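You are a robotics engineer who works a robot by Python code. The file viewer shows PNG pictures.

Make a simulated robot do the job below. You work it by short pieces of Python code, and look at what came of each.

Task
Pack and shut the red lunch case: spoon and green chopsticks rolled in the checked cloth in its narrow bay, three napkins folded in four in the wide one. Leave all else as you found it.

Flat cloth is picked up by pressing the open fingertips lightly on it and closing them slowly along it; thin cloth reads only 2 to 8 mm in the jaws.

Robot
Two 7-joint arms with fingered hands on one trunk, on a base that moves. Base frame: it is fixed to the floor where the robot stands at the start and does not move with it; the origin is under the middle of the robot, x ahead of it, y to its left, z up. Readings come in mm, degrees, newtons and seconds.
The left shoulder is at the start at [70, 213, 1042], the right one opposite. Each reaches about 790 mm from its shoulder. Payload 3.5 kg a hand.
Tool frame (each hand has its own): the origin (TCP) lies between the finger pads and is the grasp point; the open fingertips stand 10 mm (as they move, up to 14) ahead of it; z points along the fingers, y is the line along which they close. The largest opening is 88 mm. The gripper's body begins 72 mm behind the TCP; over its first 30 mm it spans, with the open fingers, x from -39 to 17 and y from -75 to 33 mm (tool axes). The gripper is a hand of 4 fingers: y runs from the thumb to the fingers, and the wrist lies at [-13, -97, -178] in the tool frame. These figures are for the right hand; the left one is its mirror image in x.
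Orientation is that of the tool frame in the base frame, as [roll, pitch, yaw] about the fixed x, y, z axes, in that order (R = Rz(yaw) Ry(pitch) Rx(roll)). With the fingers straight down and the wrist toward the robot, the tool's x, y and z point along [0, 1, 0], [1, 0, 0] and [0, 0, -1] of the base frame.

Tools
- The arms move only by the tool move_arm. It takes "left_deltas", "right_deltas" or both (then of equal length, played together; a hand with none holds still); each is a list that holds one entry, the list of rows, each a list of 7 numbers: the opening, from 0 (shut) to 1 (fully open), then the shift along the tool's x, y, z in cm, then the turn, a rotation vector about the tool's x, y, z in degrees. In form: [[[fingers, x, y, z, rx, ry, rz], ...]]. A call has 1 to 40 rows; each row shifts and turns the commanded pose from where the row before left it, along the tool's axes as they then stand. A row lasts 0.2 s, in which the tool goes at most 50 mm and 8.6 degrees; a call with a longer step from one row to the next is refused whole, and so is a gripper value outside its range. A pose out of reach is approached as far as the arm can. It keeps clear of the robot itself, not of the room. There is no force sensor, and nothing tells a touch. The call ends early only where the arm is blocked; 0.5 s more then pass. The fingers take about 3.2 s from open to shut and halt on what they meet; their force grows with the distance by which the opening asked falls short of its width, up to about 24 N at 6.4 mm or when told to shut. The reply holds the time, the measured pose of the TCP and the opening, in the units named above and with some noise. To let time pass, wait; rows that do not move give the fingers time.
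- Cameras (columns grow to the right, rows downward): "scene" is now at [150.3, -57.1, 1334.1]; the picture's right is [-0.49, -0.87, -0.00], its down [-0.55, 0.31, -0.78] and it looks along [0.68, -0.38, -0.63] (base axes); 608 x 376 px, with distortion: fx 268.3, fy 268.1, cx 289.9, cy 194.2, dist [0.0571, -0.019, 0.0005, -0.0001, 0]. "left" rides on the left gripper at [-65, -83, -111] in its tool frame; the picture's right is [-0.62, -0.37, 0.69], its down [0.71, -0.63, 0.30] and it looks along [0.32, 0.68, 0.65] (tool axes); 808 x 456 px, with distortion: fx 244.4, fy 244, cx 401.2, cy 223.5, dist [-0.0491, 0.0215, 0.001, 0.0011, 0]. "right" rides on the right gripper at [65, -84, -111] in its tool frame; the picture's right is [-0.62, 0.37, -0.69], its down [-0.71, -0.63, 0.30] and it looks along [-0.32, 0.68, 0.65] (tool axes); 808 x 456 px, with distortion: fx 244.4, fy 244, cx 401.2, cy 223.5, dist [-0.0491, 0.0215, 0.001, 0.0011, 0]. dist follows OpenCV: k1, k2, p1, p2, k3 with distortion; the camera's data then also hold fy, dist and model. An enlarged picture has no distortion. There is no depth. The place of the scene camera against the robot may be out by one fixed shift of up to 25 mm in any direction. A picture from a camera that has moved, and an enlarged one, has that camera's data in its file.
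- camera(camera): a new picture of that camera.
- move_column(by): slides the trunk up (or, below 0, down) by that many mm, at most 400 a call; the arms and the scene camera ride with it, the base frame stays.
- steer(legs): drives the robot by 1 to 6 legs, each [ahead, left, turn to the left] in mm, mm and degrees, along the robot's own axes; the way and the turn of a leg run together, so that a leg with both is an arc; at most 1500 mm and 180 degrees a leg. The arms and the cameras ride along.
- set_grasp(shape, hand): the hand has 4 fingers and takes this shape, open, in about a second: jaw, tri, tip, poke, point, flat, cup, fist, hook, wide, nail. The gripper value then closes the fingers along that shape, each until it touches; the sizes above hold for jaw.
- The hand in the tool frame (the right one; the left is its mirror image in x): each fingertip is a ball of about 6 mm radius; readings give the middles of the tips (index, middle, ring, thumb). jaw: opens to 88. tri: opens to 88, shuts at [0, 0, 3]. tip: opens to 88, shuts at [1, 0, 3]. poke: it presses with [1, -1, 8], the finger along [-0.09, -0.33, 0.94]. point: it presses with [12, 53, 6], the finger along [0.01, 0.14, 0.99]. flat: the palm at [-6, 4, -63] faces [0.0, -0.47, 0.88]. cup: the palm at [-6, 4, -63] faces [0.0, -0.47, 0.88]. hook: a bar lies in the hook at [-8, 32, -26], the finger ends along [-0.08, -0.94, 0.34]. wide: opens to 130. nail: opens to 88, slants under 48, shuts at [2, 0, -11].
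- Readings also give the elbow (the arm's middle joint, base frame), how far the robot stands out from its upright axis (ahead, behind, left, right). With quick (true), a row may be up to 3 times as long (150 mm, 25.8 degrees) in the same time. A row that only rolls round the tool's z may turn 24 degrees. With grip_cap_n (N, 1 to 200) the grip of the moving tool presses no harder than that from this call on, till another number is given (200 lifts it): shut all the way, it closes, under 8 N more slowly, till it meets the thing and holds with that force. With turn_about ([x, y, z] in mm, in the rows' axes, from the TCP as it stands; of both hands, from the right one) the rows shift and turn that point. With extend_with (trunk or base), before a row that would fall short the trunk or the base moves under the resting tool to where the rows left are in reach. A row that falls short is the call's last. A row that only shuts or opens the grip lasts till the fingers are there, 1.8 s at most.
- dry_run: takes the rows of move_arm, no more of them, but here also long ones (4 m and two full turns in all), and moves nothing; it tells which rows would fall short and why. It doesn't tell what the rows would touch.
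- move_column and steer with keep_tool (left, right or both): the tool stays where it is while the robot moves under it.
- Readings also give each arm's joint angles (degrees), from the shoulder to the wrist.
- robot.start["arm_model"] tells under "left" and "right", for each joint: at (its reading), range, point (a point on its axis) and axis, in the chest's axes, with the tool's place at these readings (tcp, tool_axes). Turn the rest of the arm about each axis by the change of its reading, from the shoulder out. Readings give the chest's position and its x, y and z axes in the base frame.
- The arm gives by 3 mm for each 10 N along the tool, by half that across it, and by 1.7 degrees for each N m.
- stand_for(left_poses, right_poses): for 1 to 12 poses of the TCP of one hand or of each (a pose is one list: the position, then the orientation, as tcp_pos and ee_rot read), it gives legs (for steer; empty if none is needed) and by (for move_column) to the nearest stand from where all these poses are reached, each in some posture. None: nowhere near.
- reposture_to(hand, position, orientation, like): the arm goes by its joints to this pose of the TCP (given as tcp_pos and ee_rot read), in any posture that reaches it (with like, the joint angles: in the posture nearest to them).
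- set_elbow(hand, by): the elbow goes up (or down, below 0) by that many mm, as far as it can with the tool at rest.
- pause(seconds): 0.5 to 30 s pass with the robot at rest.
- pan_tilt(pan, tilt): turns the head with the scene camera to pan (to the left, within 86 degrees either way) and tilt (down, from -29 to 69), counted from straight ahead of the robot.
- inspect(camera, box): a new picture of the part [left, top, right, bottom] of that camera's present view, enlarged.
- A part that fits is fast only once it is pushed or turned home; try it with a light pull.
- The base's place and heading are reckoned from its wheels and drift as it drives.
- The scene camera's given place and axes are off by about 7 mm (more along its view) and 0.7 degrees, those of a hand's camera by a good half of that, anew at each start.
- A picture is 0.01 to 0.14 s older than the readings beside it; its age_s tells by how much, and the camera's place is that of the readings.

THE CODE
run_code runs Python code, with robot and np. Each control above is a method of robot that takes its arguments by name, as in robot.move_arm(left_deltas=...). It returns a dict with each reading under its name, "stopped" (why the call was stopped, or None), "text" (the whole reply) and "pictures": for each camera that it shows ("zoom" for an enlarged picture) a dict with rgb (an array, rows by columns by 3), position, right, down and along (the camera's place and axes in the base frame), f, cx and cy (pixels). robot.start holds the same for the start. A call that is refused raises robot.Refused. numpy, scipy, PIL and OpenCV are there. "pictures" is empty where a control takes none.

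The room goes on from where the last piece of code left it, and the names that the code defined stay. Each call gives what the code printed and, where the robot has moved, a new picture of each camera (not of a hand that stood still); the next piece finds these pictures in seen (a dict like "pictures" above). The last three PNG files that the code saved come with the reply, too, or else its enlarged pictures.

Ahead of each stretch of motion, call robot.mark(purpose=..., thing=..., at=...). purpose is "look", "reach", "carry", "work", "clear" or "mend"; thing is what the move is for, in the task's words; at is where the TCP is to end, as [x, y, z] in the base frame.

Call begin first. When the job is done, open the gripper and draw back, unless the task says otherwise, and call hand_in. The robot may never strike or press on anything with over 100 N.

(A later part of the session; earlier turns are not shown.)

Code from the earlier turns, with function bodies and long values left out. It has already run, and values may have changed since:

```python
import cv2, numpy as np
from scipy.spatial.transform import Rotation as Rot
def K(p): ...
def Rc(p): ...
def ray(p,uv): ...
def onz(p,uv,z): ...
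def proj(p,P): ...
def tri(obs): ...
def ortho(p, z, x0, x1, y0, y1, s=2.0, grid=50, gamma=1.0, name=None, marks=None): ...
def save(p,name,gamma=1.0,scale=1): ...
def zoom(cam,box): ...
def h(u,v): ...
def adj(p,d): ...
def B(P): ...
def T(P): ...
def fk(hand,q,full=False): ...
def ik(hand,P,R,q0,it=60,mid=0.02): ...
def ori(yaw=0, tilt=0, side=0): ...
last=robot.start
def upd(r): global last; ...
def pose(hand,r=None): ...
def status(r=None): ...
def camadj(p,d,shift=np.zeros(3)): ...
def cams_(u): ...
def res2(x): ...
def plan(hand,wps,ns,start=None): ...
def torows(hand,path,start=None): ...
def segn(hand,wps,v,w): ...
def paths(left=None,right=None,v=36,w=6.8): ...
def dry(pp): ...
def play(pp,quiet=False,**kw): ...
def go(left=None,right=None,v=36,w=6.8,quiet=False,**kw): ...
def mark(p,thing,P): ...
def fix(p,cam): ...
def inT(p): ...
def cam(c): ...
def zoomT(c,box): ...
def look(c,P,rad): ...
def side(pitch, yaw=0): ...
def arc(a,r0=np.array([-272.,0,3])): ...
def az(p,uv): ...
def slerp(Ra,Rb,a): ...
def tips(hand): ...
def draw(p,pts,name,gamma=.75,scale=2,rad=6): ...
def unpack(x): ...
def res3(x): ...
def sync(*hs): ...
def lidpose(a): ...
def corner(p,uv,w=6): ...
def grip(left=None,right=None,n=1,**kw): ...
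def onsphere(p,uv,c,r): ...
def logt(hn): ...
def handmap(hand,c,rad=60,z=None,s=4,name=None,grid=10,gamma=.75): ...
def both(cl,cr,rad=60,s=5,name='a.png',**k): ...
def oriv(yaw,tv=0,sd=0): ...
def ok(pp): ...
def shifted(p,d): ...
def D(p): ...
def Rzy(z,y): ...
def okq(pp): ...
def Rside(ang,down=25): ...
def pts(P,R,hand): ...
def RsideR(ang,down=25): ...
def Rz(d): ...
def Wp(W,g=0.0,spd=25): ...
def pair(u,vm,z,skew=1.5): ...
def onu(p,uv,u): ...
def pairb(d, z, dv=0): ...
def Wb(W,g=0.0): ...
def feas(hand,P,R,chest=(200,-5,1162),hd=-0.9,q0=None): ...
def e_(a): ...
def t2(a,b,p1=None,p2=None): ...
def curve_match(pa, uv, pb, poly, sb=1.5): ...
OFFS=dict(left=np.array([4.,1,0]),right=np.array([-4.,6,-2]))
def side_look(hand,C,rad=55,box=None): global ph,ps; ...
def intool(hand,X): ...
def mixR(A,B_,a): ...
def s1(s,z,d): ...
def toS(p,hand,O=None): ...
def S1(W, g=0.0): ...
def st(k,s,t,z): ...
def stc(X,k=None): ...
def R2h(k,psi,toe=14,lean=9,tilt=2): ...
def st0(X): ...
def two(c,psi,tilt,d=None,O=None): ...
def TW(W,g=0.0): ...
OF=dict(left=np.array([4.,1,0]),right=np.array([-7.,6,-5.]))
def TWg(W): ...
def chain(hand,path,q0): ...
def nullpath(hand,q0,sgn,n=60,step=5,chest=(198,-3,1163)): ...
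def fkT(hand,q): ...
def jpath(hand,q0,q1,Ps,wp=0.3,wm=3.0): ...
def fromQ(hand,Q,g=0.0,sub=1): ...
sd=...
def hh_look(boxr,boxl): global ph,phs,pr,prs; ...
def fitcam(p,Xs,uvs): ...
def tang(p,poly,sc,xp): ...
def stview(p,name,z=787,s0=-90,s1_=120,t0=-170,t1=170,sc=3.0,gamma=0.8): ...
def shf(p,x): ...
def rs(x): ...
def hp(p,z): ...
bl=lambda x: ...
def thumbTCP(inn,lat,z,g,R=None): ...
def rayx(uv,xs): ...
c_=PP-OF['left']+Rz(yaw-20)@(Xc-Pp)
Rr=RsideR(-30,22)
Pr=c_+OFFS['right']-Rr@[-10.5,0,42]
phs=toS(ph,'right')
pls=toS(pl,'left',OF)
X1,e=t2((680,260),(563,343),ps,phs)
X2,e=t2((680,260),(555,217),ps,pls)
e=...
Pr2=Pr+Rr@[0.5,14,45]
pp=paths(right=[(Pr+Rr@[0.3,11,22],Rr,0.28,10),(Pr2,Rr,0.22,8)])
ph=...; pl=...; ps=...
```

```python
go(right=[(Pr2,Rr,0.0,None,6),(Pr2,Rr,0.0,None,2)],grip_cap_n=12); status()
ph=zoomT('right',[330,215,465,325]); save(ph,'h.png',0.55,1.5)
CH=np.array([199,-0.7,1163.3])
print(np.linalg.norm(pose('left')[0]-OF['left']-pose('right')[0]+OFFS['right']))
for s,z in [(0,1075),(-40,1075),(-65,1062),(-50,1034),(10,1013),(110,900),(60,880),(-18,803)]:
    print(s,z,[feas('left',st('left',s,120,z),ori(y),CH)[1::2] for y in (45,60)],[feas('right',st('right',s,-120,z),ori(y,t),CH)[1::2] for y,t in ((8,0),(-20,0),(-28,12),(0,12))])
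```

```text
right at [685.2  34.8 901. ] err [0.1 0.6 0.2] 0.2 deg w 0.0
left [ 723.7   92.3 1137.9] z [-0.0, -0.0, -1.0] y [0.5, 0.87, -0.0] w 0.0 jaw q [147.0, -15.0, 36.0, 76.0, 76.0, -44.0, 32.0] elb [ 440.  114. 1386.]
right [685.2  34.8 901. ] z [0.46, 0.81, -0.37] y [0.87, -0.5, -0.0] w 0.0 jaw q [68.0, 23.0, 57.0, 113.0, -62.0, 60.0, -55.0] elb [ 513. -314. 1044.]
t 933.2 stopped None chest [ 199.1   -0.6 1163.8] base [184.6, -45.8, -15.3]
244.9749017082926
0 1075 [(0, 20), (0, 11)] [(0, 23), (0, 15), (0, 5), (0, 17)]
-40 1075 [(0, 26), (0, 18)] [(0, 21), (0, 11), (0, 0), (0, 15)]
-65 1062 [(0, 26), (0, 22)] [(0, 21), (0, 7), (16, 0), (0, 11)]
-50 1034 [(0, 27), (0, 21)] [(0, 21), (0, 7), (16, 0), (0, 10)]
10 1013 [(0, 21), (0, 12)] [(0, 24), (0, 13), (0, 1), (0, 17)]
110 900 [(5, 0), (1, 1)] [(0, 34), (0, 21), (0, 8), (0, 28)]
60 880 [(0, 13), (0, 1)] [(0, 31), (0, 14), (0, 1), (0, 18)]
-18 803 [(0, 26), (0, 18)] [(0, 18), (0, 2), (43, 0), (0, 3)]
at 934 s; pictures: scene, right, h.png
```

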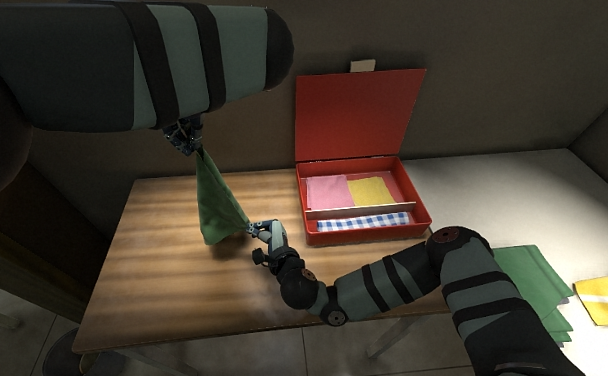

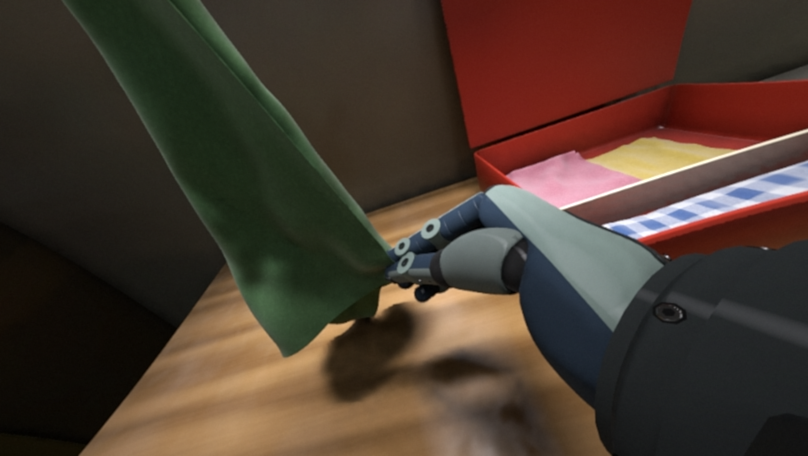

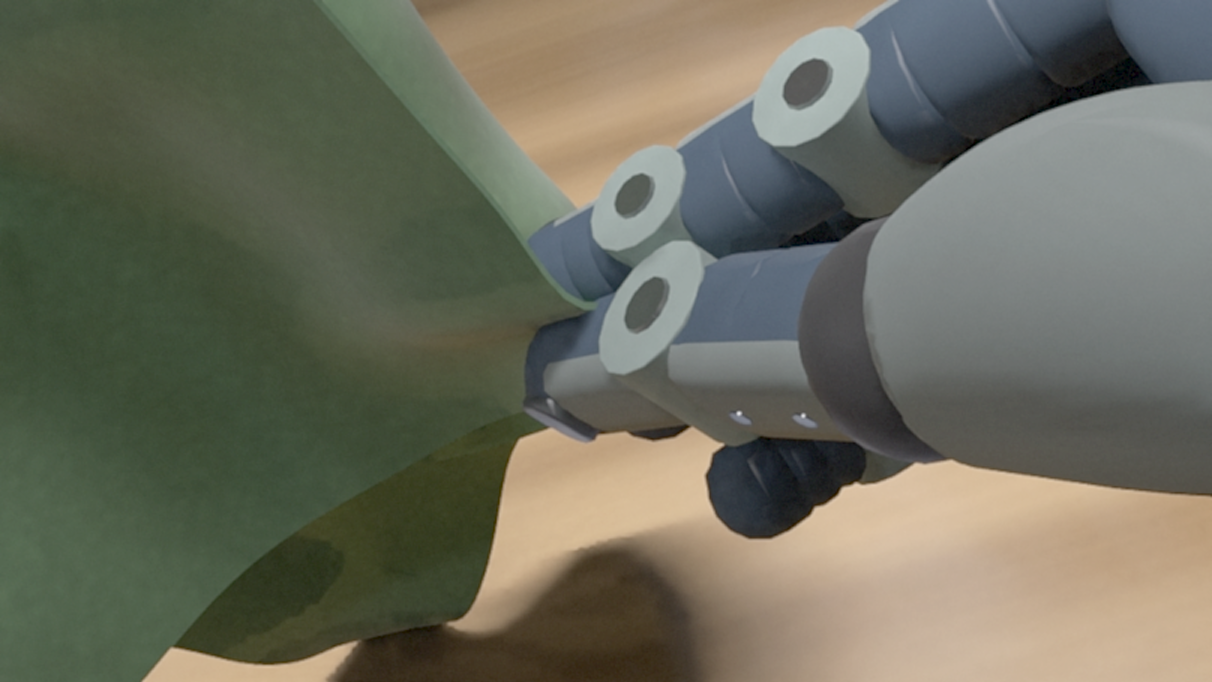

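```python
L1,R1=s1(0,1088,236)
q0=np.array(last['right_joint angles'],float); q1=np.array(feas('right',R1,ori(8),CH)[0],float)
n=9; P0=pose('right')[0]
Ps=[P0+(R1-P0)*(i+1)/(n+1)+np.sin(np.pi*(i+1)/(n+1))*np.array([-4,-4,0]) for i in range(n)]
Q=jpath('right',q0,q1,Ps); pr_=fromQ('right',Q,0,1.6)
eP=R1-pr_[-1][0]; eR=Rot.from_matrix(ori(8)@pr_[-1][1].T).as_rotvec(); N=len(pr_)
pr_=[(P+eP*(i+1)/N,Rot.from_rotvec(eR*(i+1)/N).as_matrix()@R,g) for i,(P,R,g) in enumerate(pr_)]
pl_=plan('left',[([752,122,1122],ori(57),0),(L1,ori(52),0)],[N//2,N-N//2])
pp={'left':pl_,'right':pr_}
print([round(np.linalg.norm(a[0]-OF['left']-b[0]+OF['right'])) for a,b in zip(pl_,pr_)])
for k in pp:
    rows=np.array(torows(k,pp[k])); print(np.linalg.norm(rows[:,1:4],axis=1).max(),np.linalg.norm(rows[:,4:],axis=1).max())
if ok(pp):
    mark('work','green napkin',R1); play(pp); upd(robot.pause(seconds=1.5)); status()
    ps=look('scene',[718,90,960],170); save(ps,'s.png',0.6,2)
```

```text
[233, 224, 216, 208, 202, 197, 193, 189, 188, 190, 193, 200, 208, 217, 227, 236]
1.266752058753884 0.7631835937500019
1.3976740132989465 5.790550406250504
left at [ 803.   175.4 1089.1] err [-2.5  0.9  1.1] 0.2 deg w 0.0
right at [ 626.    15.4 1084.5] err [-1.6  2.8  1.5] 0.5 deg w 0.0
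left [ 804.   174.5 1088.6] z [-0.0, -0.0, -1.0] y [0.62, 0.79, -0.0] w 0.0 jaw q [137.0, -7.0, 24.0, 72.0, 60.0, -33.0, 25.0] elb [ 485.  161. 1360.]
right [ 627.    14.6 1084.2] z [0.0, 0.0, -1.0] y [0.99, 0.13, 0.0] w 0.0 jaw q [138.0, 8.0, 76.0, 115.0, 70.0, -3.0, 10.0] elb [ 466. -232. 1379.]
t 942.8 stopped None chest [ 199.4    0.4 1164.1] base [184.6, -45.8, -15.3]
at 944 s; pictures: scene, right, left, s.png
```

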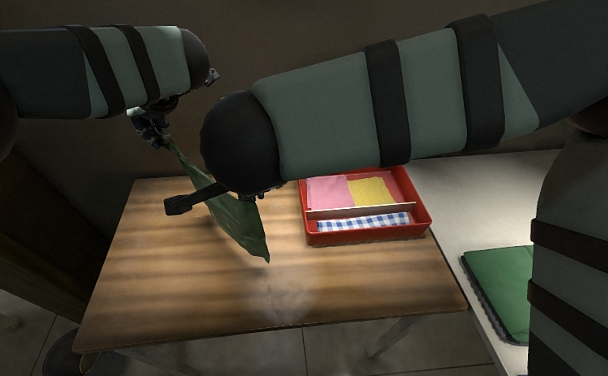

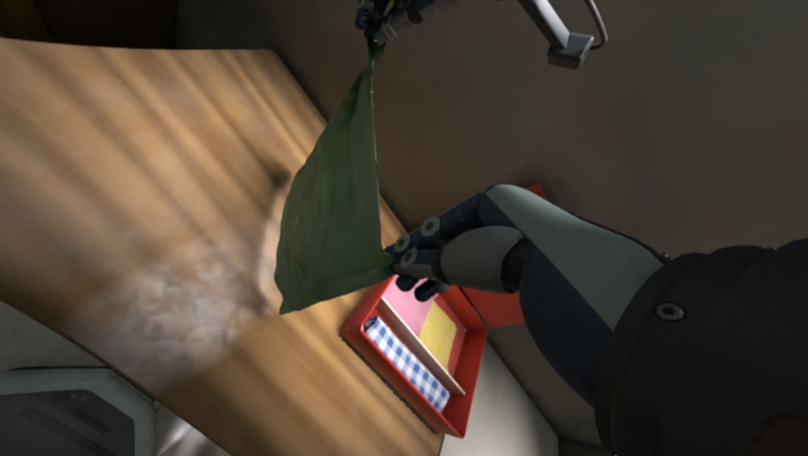

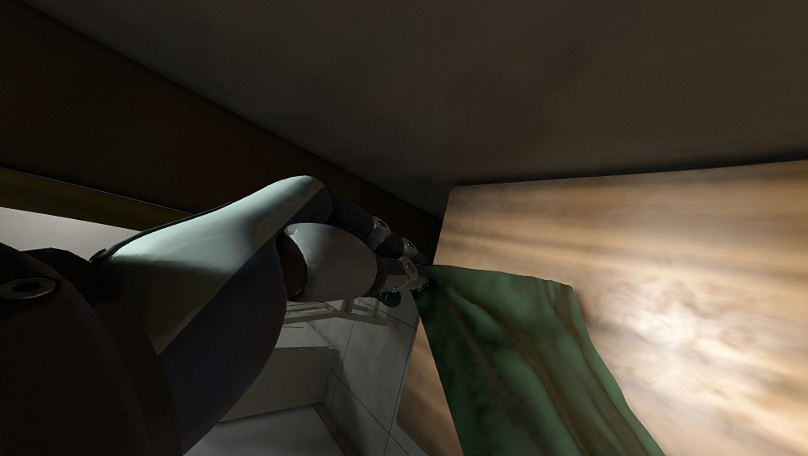

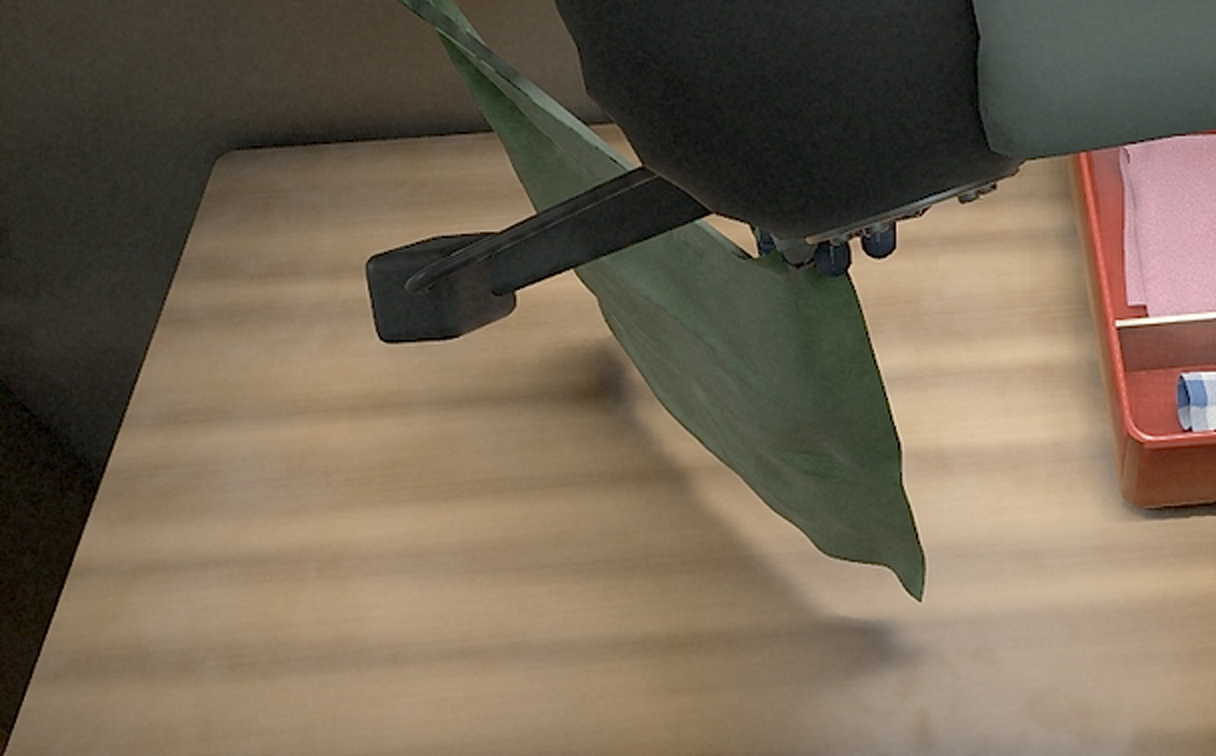

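```python
pr=zoomT('right',[230,0,450,330]); save(pr,'r.png',0.55,1.5); prs=toS(pr,'right',OF)
ph=zoomT('left',[370,220,700,456]); save(ph,'h.png',0.55,1.5); phs=toS(ph,'left',OF)
c=zoomT('right',[320,0,440,110]); save(c,'c.png',0.45,1.5)
```

```text
at 949 s; pictures: r.png, h.png, c.png
```

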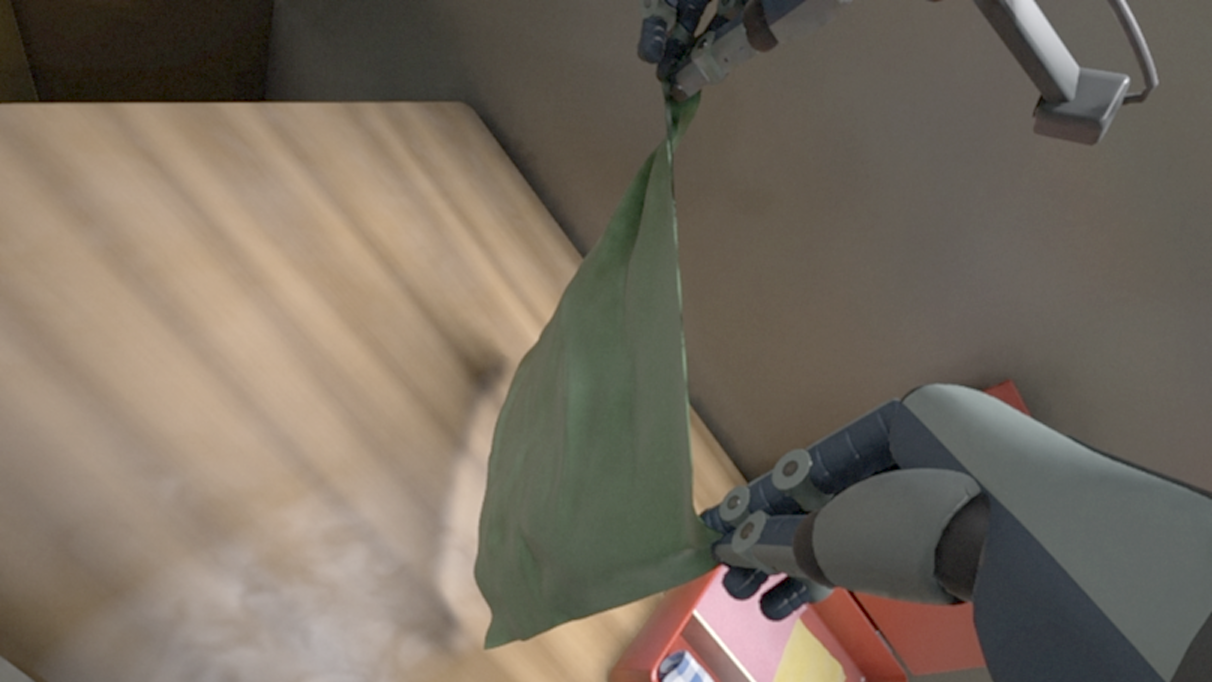

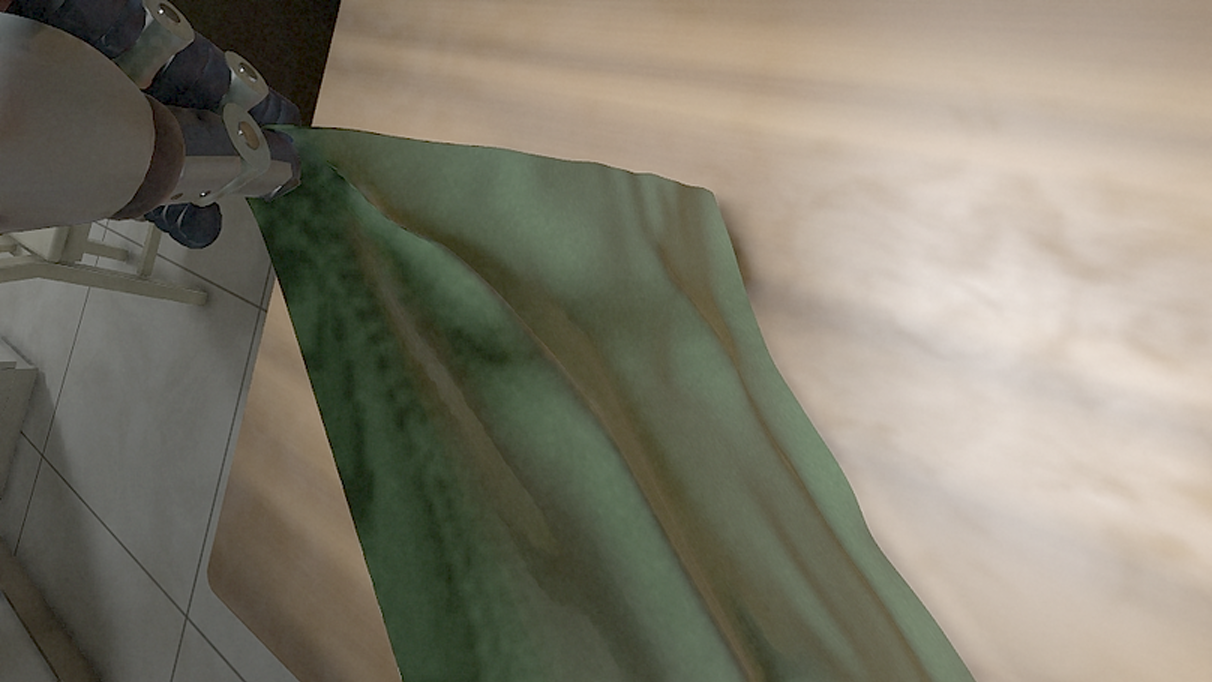

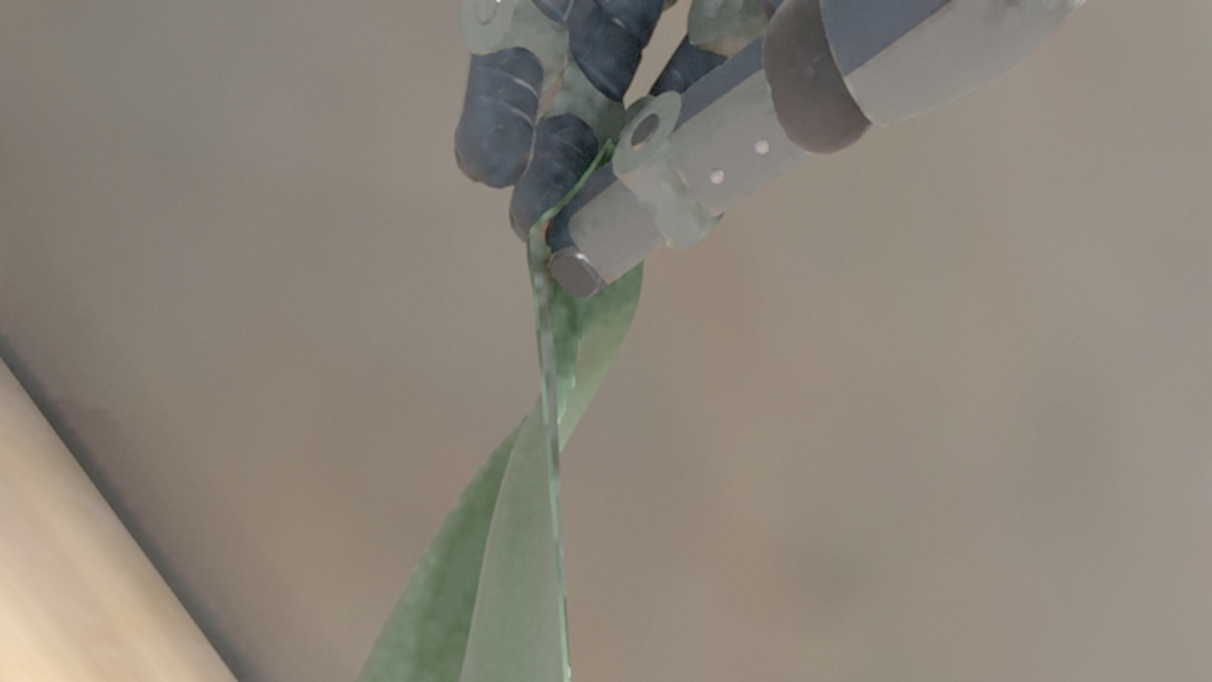

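```python
c=zoomT('right',[340,220,460,320]); save(c,'c.png',0.45,1.5)
c3=look('scene',[630,5,1070],35); save(c3,'s.png',0.5,2)
X,e=t2((921,601),(486,648),ps,prs); print('R bottom',st0(X),e)
for uv in [(600,305),(590,290)]:
    X,e=t2(uv,(714,193),ps,phs); print('L bottom',st0(X),e)
X,e=tri([(phs,np.array([714,193])/1.5),(prs,np.array([538,342])/1.5)]); print('L bottom l+r',st0(X),e)
print(last['right_fingertips'],last['left_fingertips'])
print(st0(pose('left')[0]-OF['left']),st0(pose('right')[0]-OF['right']))
```

```text
R bottom [   9.5 -132.2  840. ] [2.2, 2.2]
L bottom [ 33.7 122.9 816.8] [2.0, 2.0]
L bottom [ 33.2 121.3 832.4] [4.3, 4.3]
L bottom l+r [ 37.1 118.1 834.2] [0.3, 0.3]
[[8.2, 4.5, 3.6], [-8.2, -4.1, 1.5], [-23.0, -1.9, 0.4], [0.6, 4.1, 2.4]] [[-2.3, 3.7, 3.4], [7.8, 4.4, 5.0], [23.2, -2.2, 1.4], [2.8, -2.0, 3.0]]
[  -1.1  117.  1088.6] [  -1.8 -116.9 1089.2]
at 953 s; pictures: c.png, s.png
```

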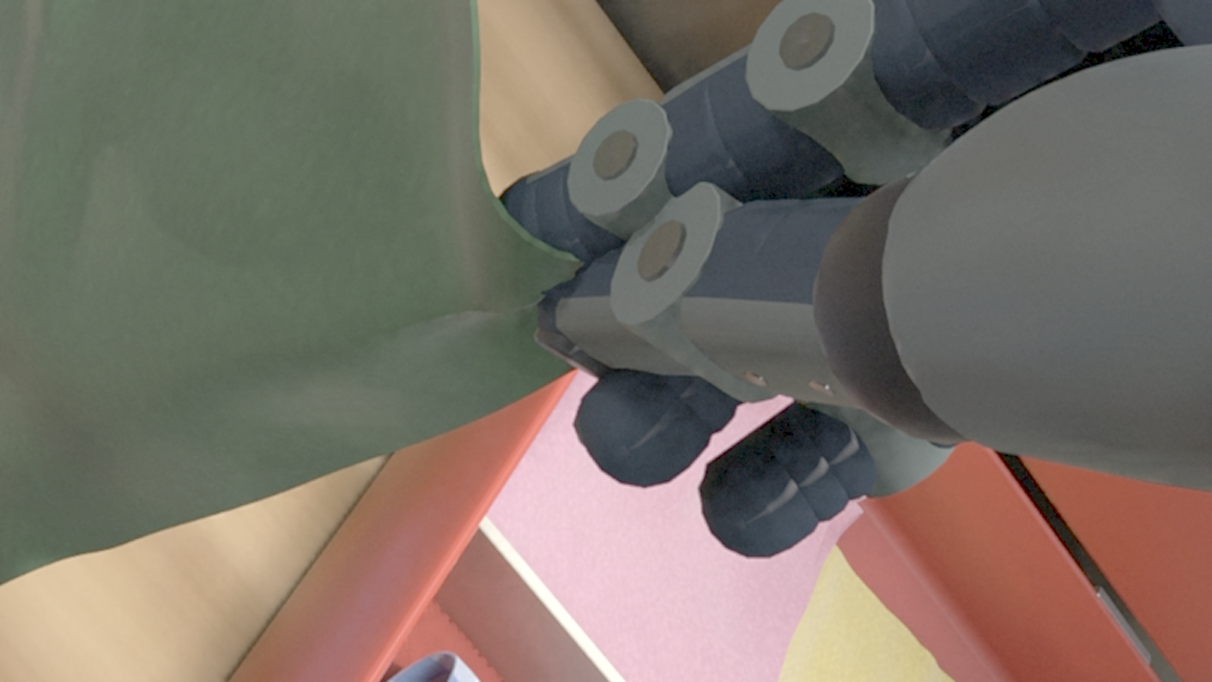

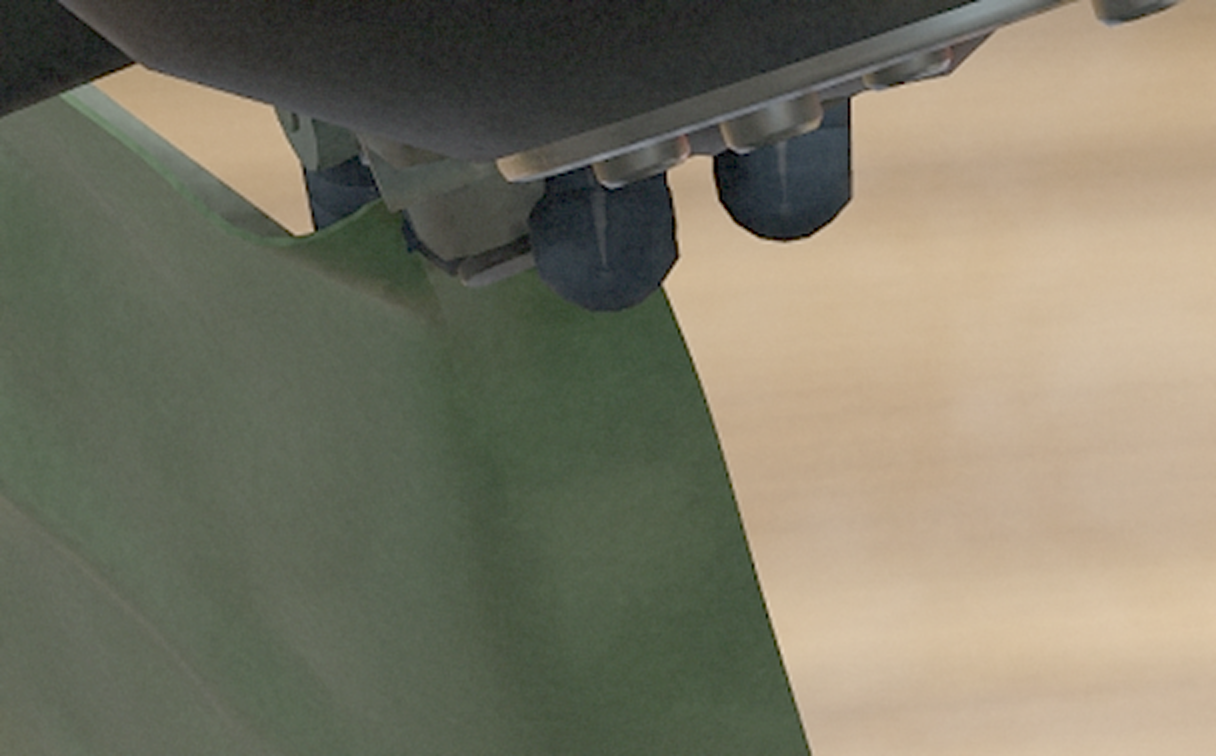

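```python
d=230
def rowsLR(W):
    return dict(left=[(st('left',w[0],d/2+w[6],w[1]),w[3],0,w[5]) for w in W],right=[(st('right',w[0],-d/2+w[6],w[2]),w[4],0,w[5]) for w in W])
Wf=[(-60,1075,1072,ori(56),ori(8),18,0),(-100,1058,1050,ori(58),ori(10),14,0),(-82,1038,1028,ori(58),ori(10),12,0),(15,1033,1024,ori(54),ori(8),18,-2),(60,985,978,ori(48,6),ori(4),20,-4),(97,900,897,ori(42,12),ori(0),22,-5)]
Wg=[(50,882,880,ori(44,6),ori(0),18,-5),(0,848,848,ori(45,0),ori(2,2),18,-5),(-35,804,803,ori(45,-6),ori(4,4),14,-5)]
pp=paths(**rowsLR(Wf+Wg)); print(len(pp['left']),ok(pp))
```

```text
38 True
at 956 s; pictures: scene
```

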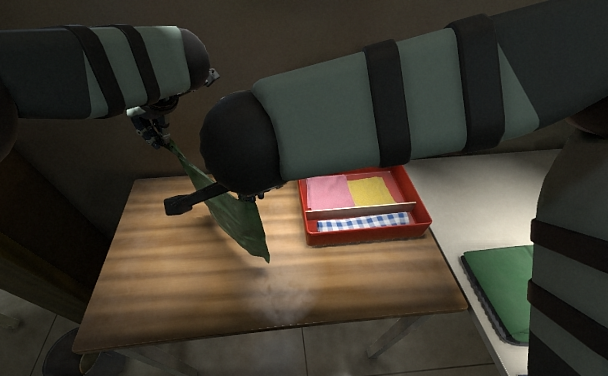

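```python
mark('work','green napkin',st('right',97,-120,897)); go(**rowsLR(Wf[:4]))
ps=look('scene',[700,110,800],150); save(ps,'s.png',0.6,2)
pr=zoomT('right',[130,60,450,380]); save(pr,'r.png',0.6,1.5); ph=zoomT('left',[400,220,780,456]); save(ph,'h.png',0.6,1.5)
```

```text
left at [ 811.   160.5 1034. ] err [-1.5  0.2  1. ] 0.3 deg w 0.0
right at [ 638.8    3.2 1019.2] err [-0.1  0.5  0.2] 0.3 deg w 0.0
at 963 s; pictures: scene, right, left, s.png, r.png, h.png
```

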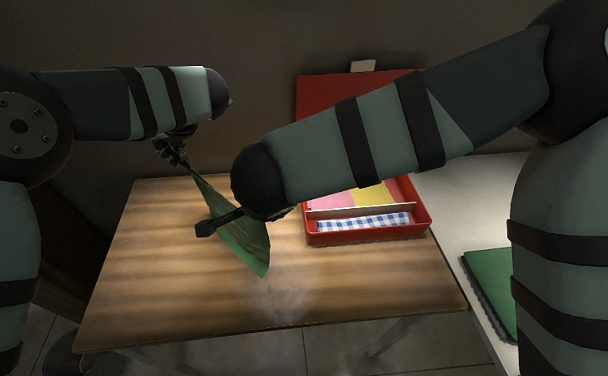

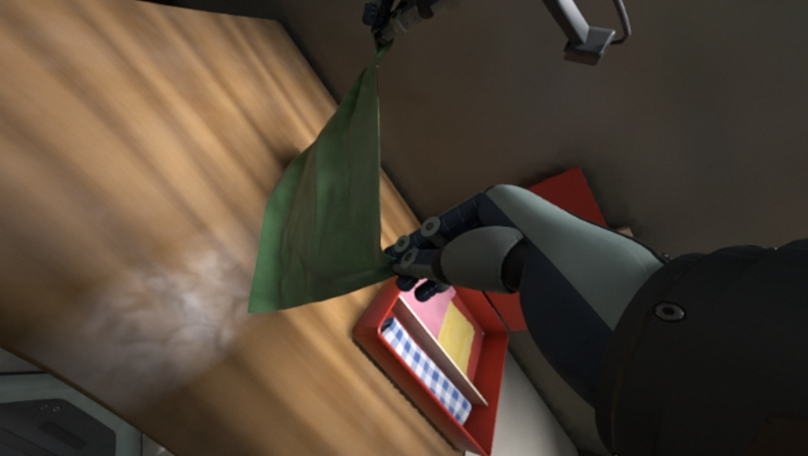

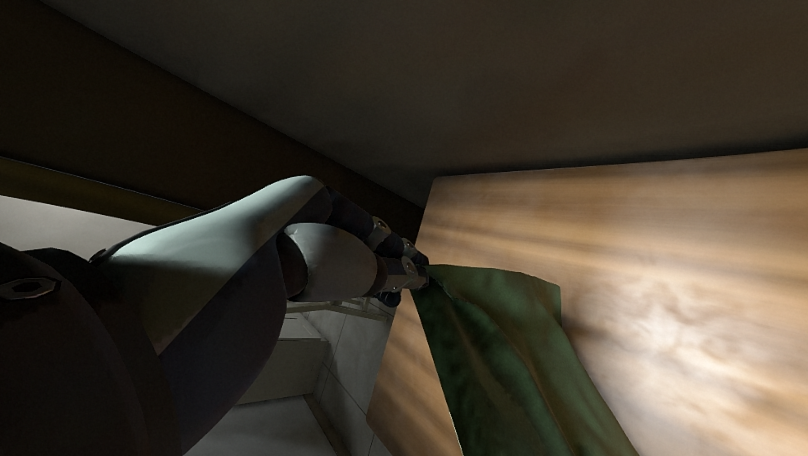

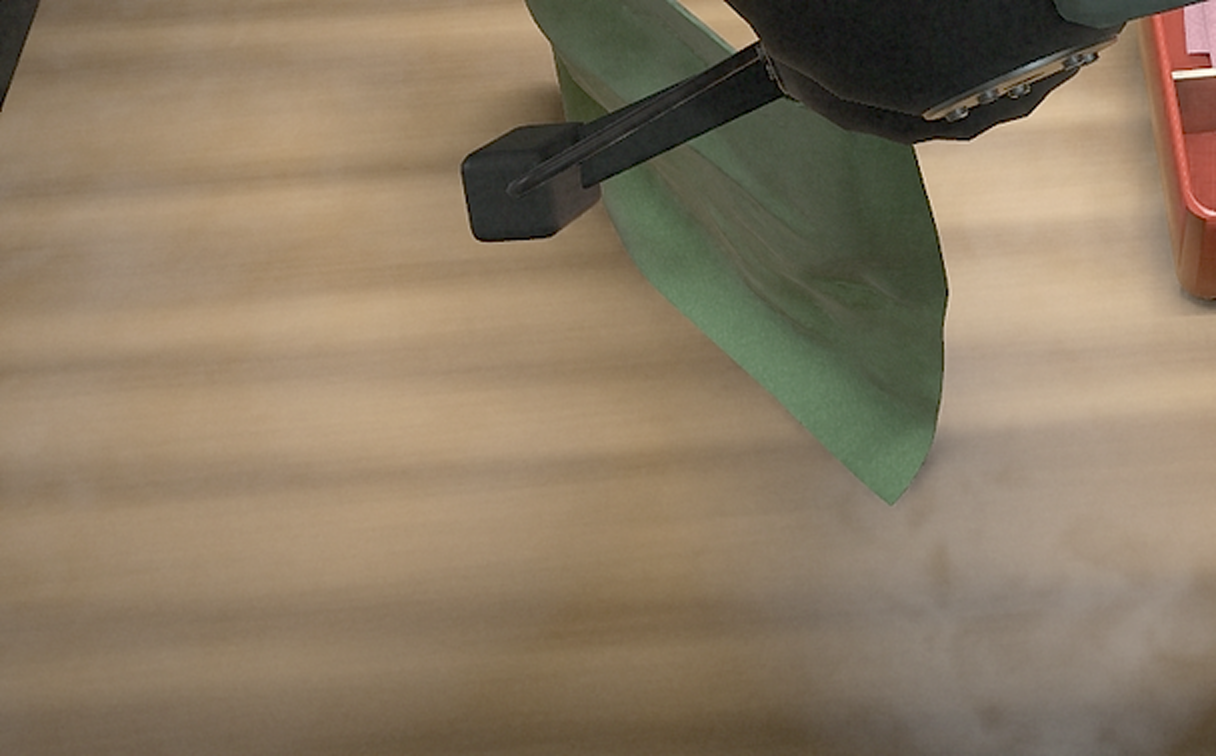

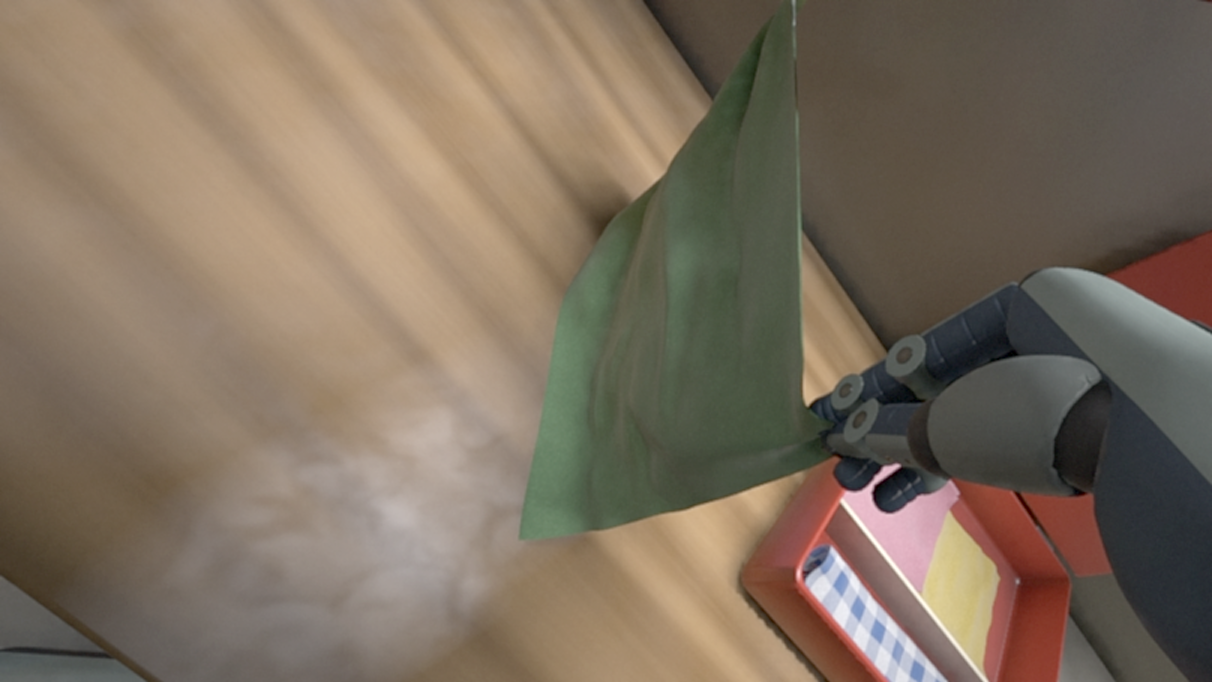

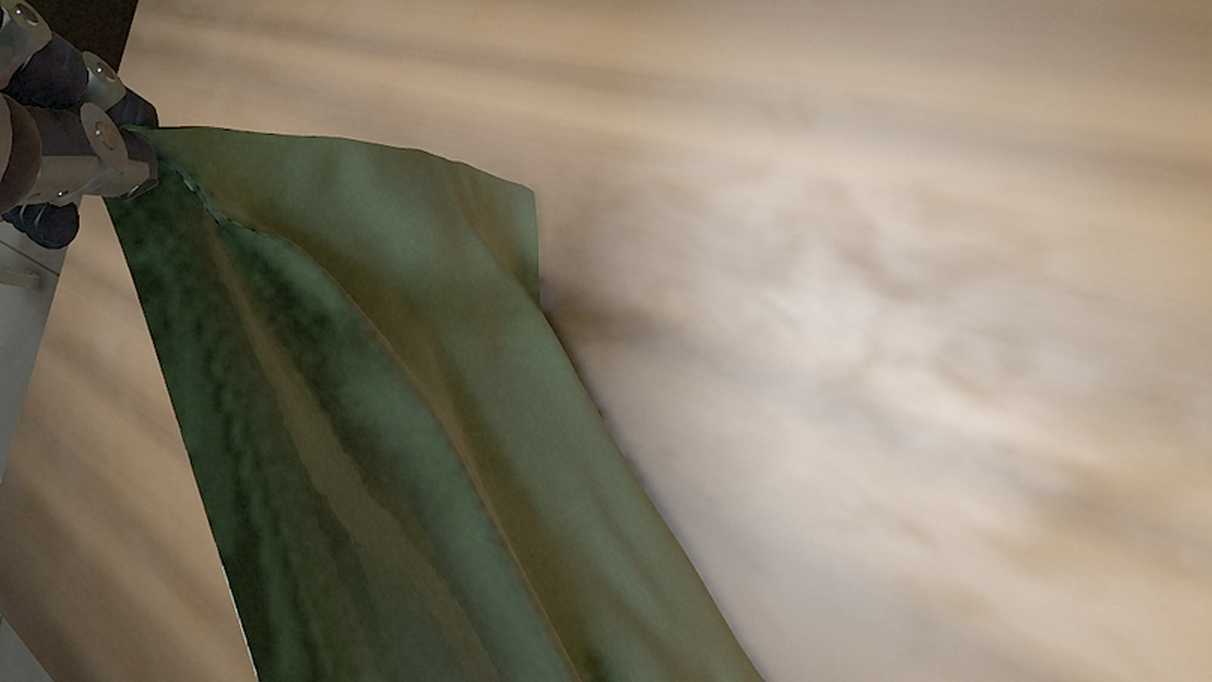

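```python
prs=toS(pr,'right',OF); phs=toS(ph,'left',OF)
print([st0(onz(ps,h(*x),785)) for x in [(893,505),(760,375),(640,270),(603,205),(565,120),(553,50)]])
print([st0(onz(prs,np.array(x)/1.5,785)) for x in [(520,539),(562,300),(610,222),(660,180)]])
print([st0(onz(phs,np.array(x)/1.5,z)) for x,z in [((535,190),785),((535,190),800),((540,300),785)]])
print(curve_match(phs,np.array([535,190])/1.5,ps,[(1.5/2*a,1.5/2*b) for a,b in [(565,120),(553,50),(525,0)]]))
```

```text
[array([ -15.7, -125.9,  785. ]), array([ -9.8, -46.3, 785. ]), array([ -7.9,  28.5, 785. ]), array([  3.7,  65.4, 785. ]), array([ 22.8, 113.1, 785. ]), array([ 45.3, 148.2, 785. ])]
[array([ -12.5, -128.5,  785. ]), array([ -6.8,  24.3, 785. ]), array([ 19.1,  98.3, 785. ]), array([ 56.1, 156.7, 785. ])]
[array([ 42.8, 122.5, 785. ]), array([ 44.5, 119.3, 800. ]), array([ 17.8,  85.4, 785. ])]
(array([837.3, 154.4, 750.6]), np.float64(13.9))
at 963 s; pictures: none, as the robot has not moved
```

```python
for sd in (30,22,15):
    pp=paths(left=[(st('left',38,111,1034),ori(54,0,sd*.7),0,14),(st('left',52,110,1024),ori(54,0,sd),0,12)],right=[(st('right',26,-117,1021),ori(8),0,14),(st('right',36,-117,1012),ori(7),0,12)])
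    if ok(pp): break
else: raise SystemExit
print(sd); play(pp)
ps=look('scene',[730,110,800],150); save(ps,'s.png',0.6,2)
pr=zoomT('right',[130,60,450,380]); save(pr,'r.png',0.6,1.5); ph=zoomT('left',[330,200,780,456]); save(ph,'h.png',0.6,1.5)
```

```text
6 rows: left hand would fall short: row 3, 4, 5, 6 (row 3: the arm would meet the robot's body; short by 5.0 mm and 5.0 degrees; no clear posture reaches the last pose from here; it does with the base 71.0 mm ahead and -71.0 to the left and the trunk moved by -150.0; 
5 rows: left hand would fall short: row 3, 4, 5 (row 3: joint 2 at its end (1 is at the shoulder); short by 8.0 mm and 5.0 degrees; another posture of the arm reaches the last pose; with extend_with the robot looks for a place from which the rows are in reach)
4 rows: left hand would fall short: row 2, 3, 4 (row 2: the arm would meet the robot's body; short by 4.0 mm and 2.0 degrees; another posture of the arm reaches the last pose; with extend_with the robot looks for a place from which the rows are in reach)
Traceback (most recent call last):
  File "code335", line 4, in <module>
    else: raise SystemExit
          ^^^^^^^^^^^^^^^^
SystemExit
at 967 s; pictures: scene
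```

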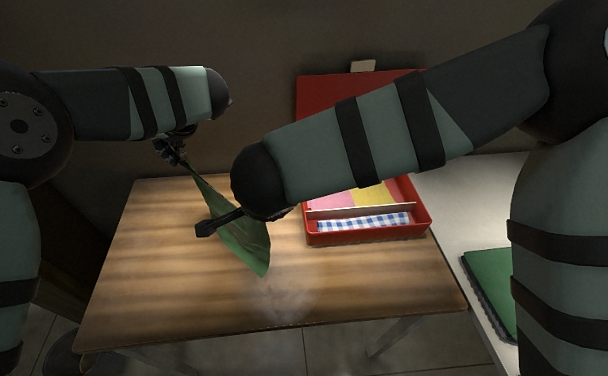

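```python
Wl=[(st('left',0,113,1056),ori(55),0,16),(st('left',-70,114,1060),ori(57),0,22),(st('left',-122,114,1052),ori(58),0,14)]
Wr=[(st('right',2,-117,1046),ori(8),0,16),(st('right',-62,-116,1050),ori(9),0,22),(st('right',-106,-115,1040),ori(10),0,14)]
pp=paths(left=Wl,right=Wr)
ds=np.cumsum([62,55,35,25,15,8]); dz=np.cumsum([-4,-33,-42,-38,-22,-10]); fr=ds/ds[-1]
FL=[(st('left',-122+a*216/200,114-4*f,1052+b),mixR(ori(58),ori(42,12),f),0.0) for a,b,f in zip(ds,dz,fr)]
FR=[(st('right',-106+a,-115-5*f,1040+b*.97),mixR(ori(10),ori(0),f),0.0) for a,b,f in zip(ds,dz,fr)]
if ok({'left':pp['left']+FL,'right':pp['right']+FR}):
    mark('mend','green napkin',Wr[-1][0]); play(pp); upd(robot.pause(seconds=3))
    ps=look('scene',[640,170,820],150); save(ps,'s.png',0.6,2)
    pr=zoomT('right',[130,60,450,380]); save(pr,'r.png',0.6,1.5); ph=zoomT('left',[400,220,780,456]); save(ph,'h.png',0.6,1.5)
```

```text
left at [ 714.5  258.8 1052.3] err [-1.8  0.9  0.3] 0.3 deg w 0.0
right at [ 554.5   90.5 1035.1] err [-0.2  0.8  0.1] 0.3 deg w 0.0
at 980 s; pictures: scene, right, left, s.png, r.png, h.png
```

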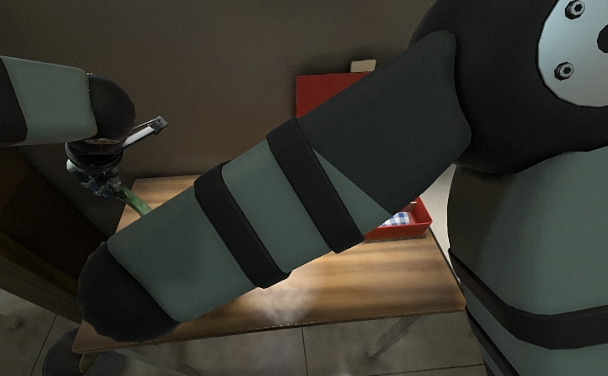

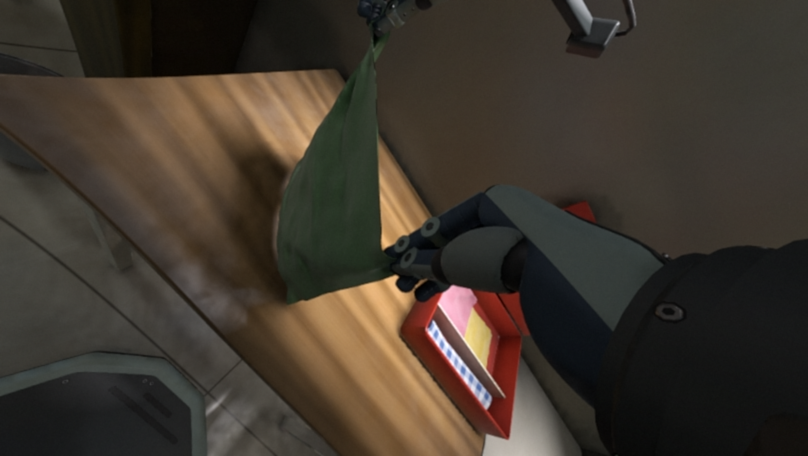

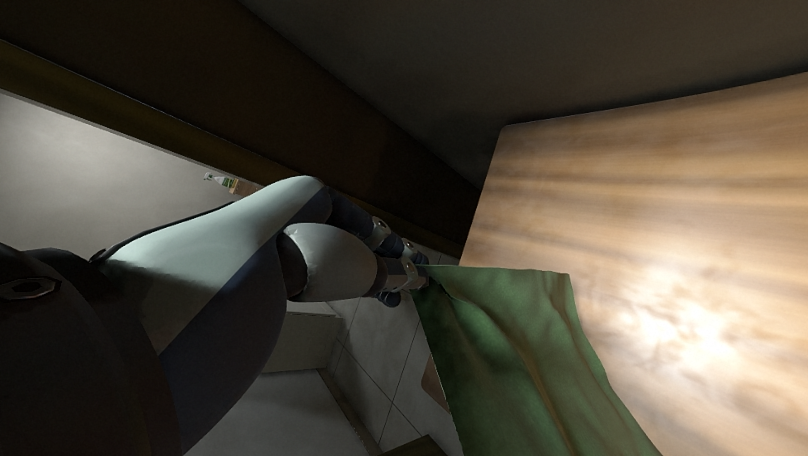

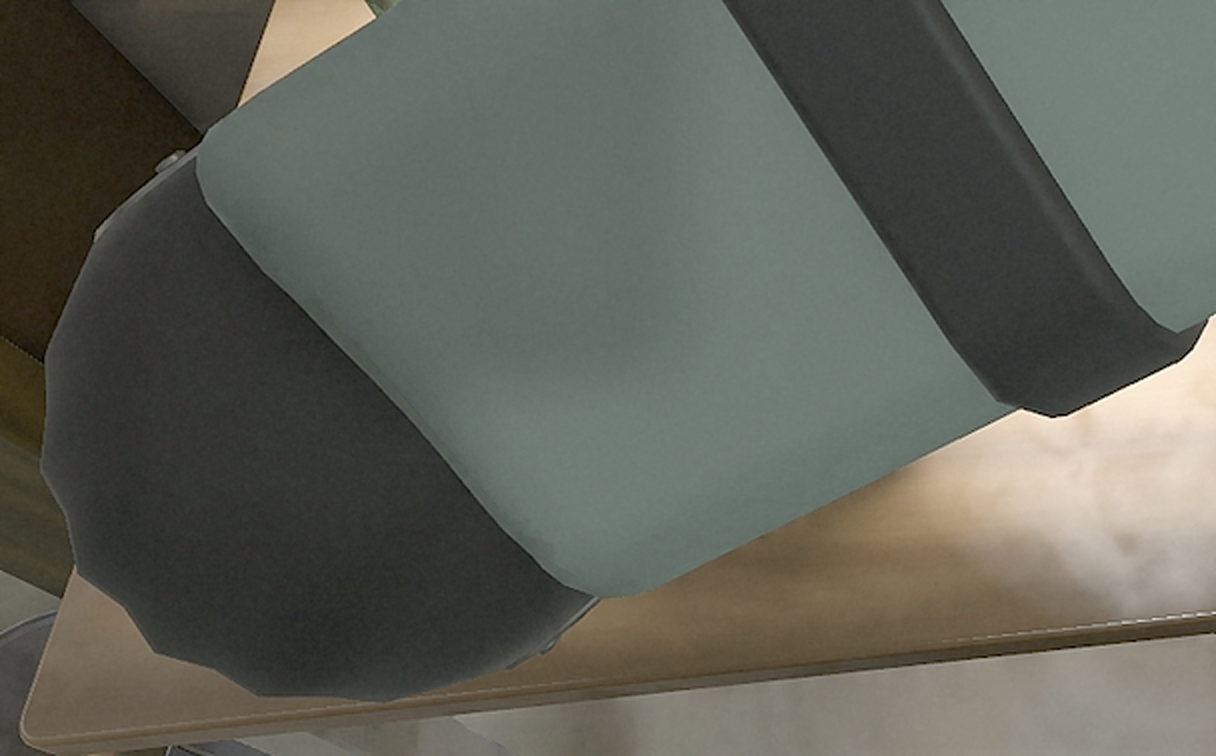

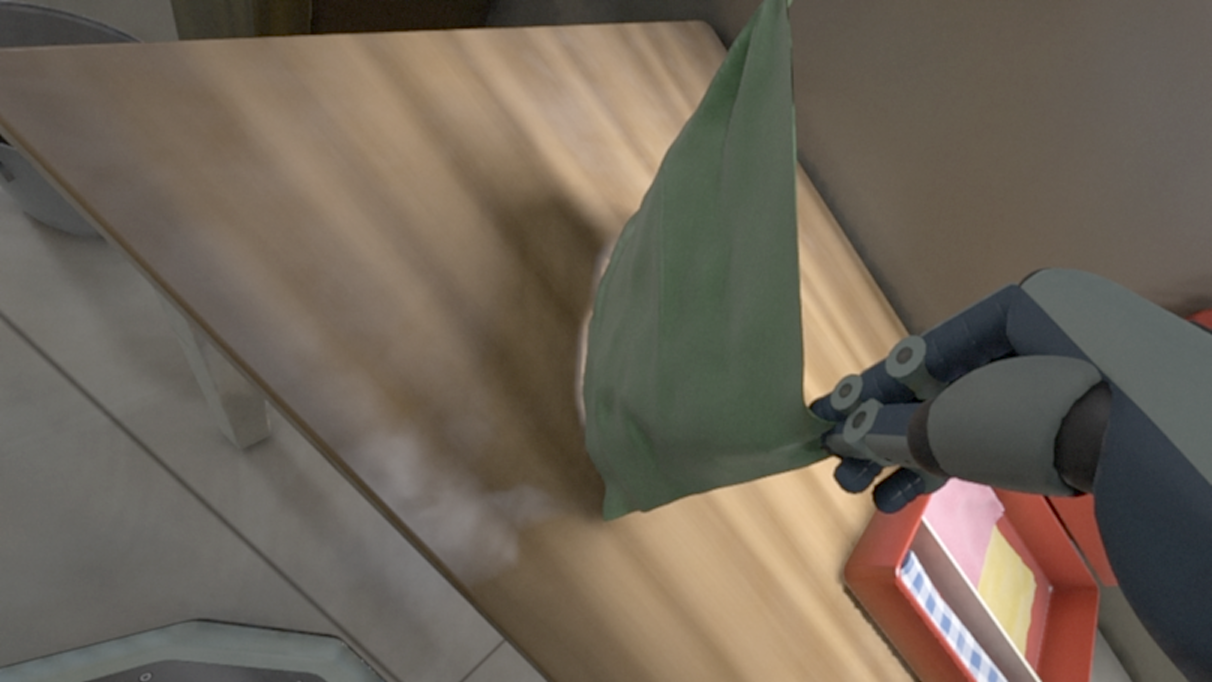

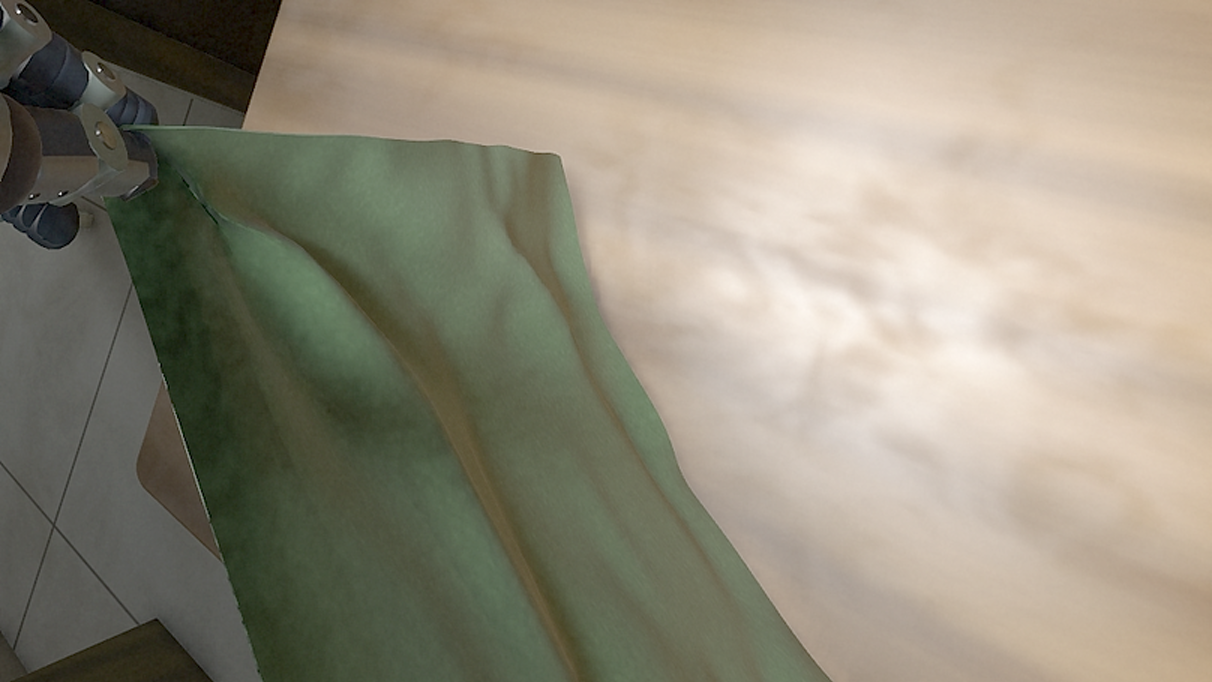

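```python
print(st0(onz(toS(ph,'left',OF),np.array([560,155])/1.5,788)),st0(onz(toS(pr,'right',OF),np.array([605,520])/1.5,788)))
ds=np.cumsum([68,60,32,22,12,6]); dz=np.cumsum([0,-30,-46,-40,-22,-10]); fr=ds/ds[-1]
FL=[(st('left',-122+a*216/200,114-4*f,1052+b),mixR(ori(58),ori(42,12),f),0.0) for a,b,f in zip(ds,dz,fr)]
FR=[(st('right',-106+a,-115-5*f,1040+b*.96),mixR(ori(10),ori(0),f),0.0) for a,b,f in zip(ds,dz,fr)]
pp={'left':FL,'right':FR}
if ok(pp):
    mark('work','green napkin',FR[-1][0]); play(pp,quick=True)
    ps=look('scene',[700,110,790],160); save(ps,'s.png',0.6,2)
    pr=cam('right'); save(pr,'r.png',0.6,1.5); ph=cam('left'); save(ph,'h.png',0.6,1.5)
```

```text
[-81.7 137.1 788. ] [ -81.7 -117.6  788. ]
left at [865.1 100.8 904.4] err [-1.1 -1.5  0.4] 0.2 deg w 0.0
right at [693.3 -56.9 892.7] err [ 0.7 -1.6 -0.2] 0.2 deg w 0.0
at 988 s; pictures: scene, right, left, s.png, r.png, h.png
```

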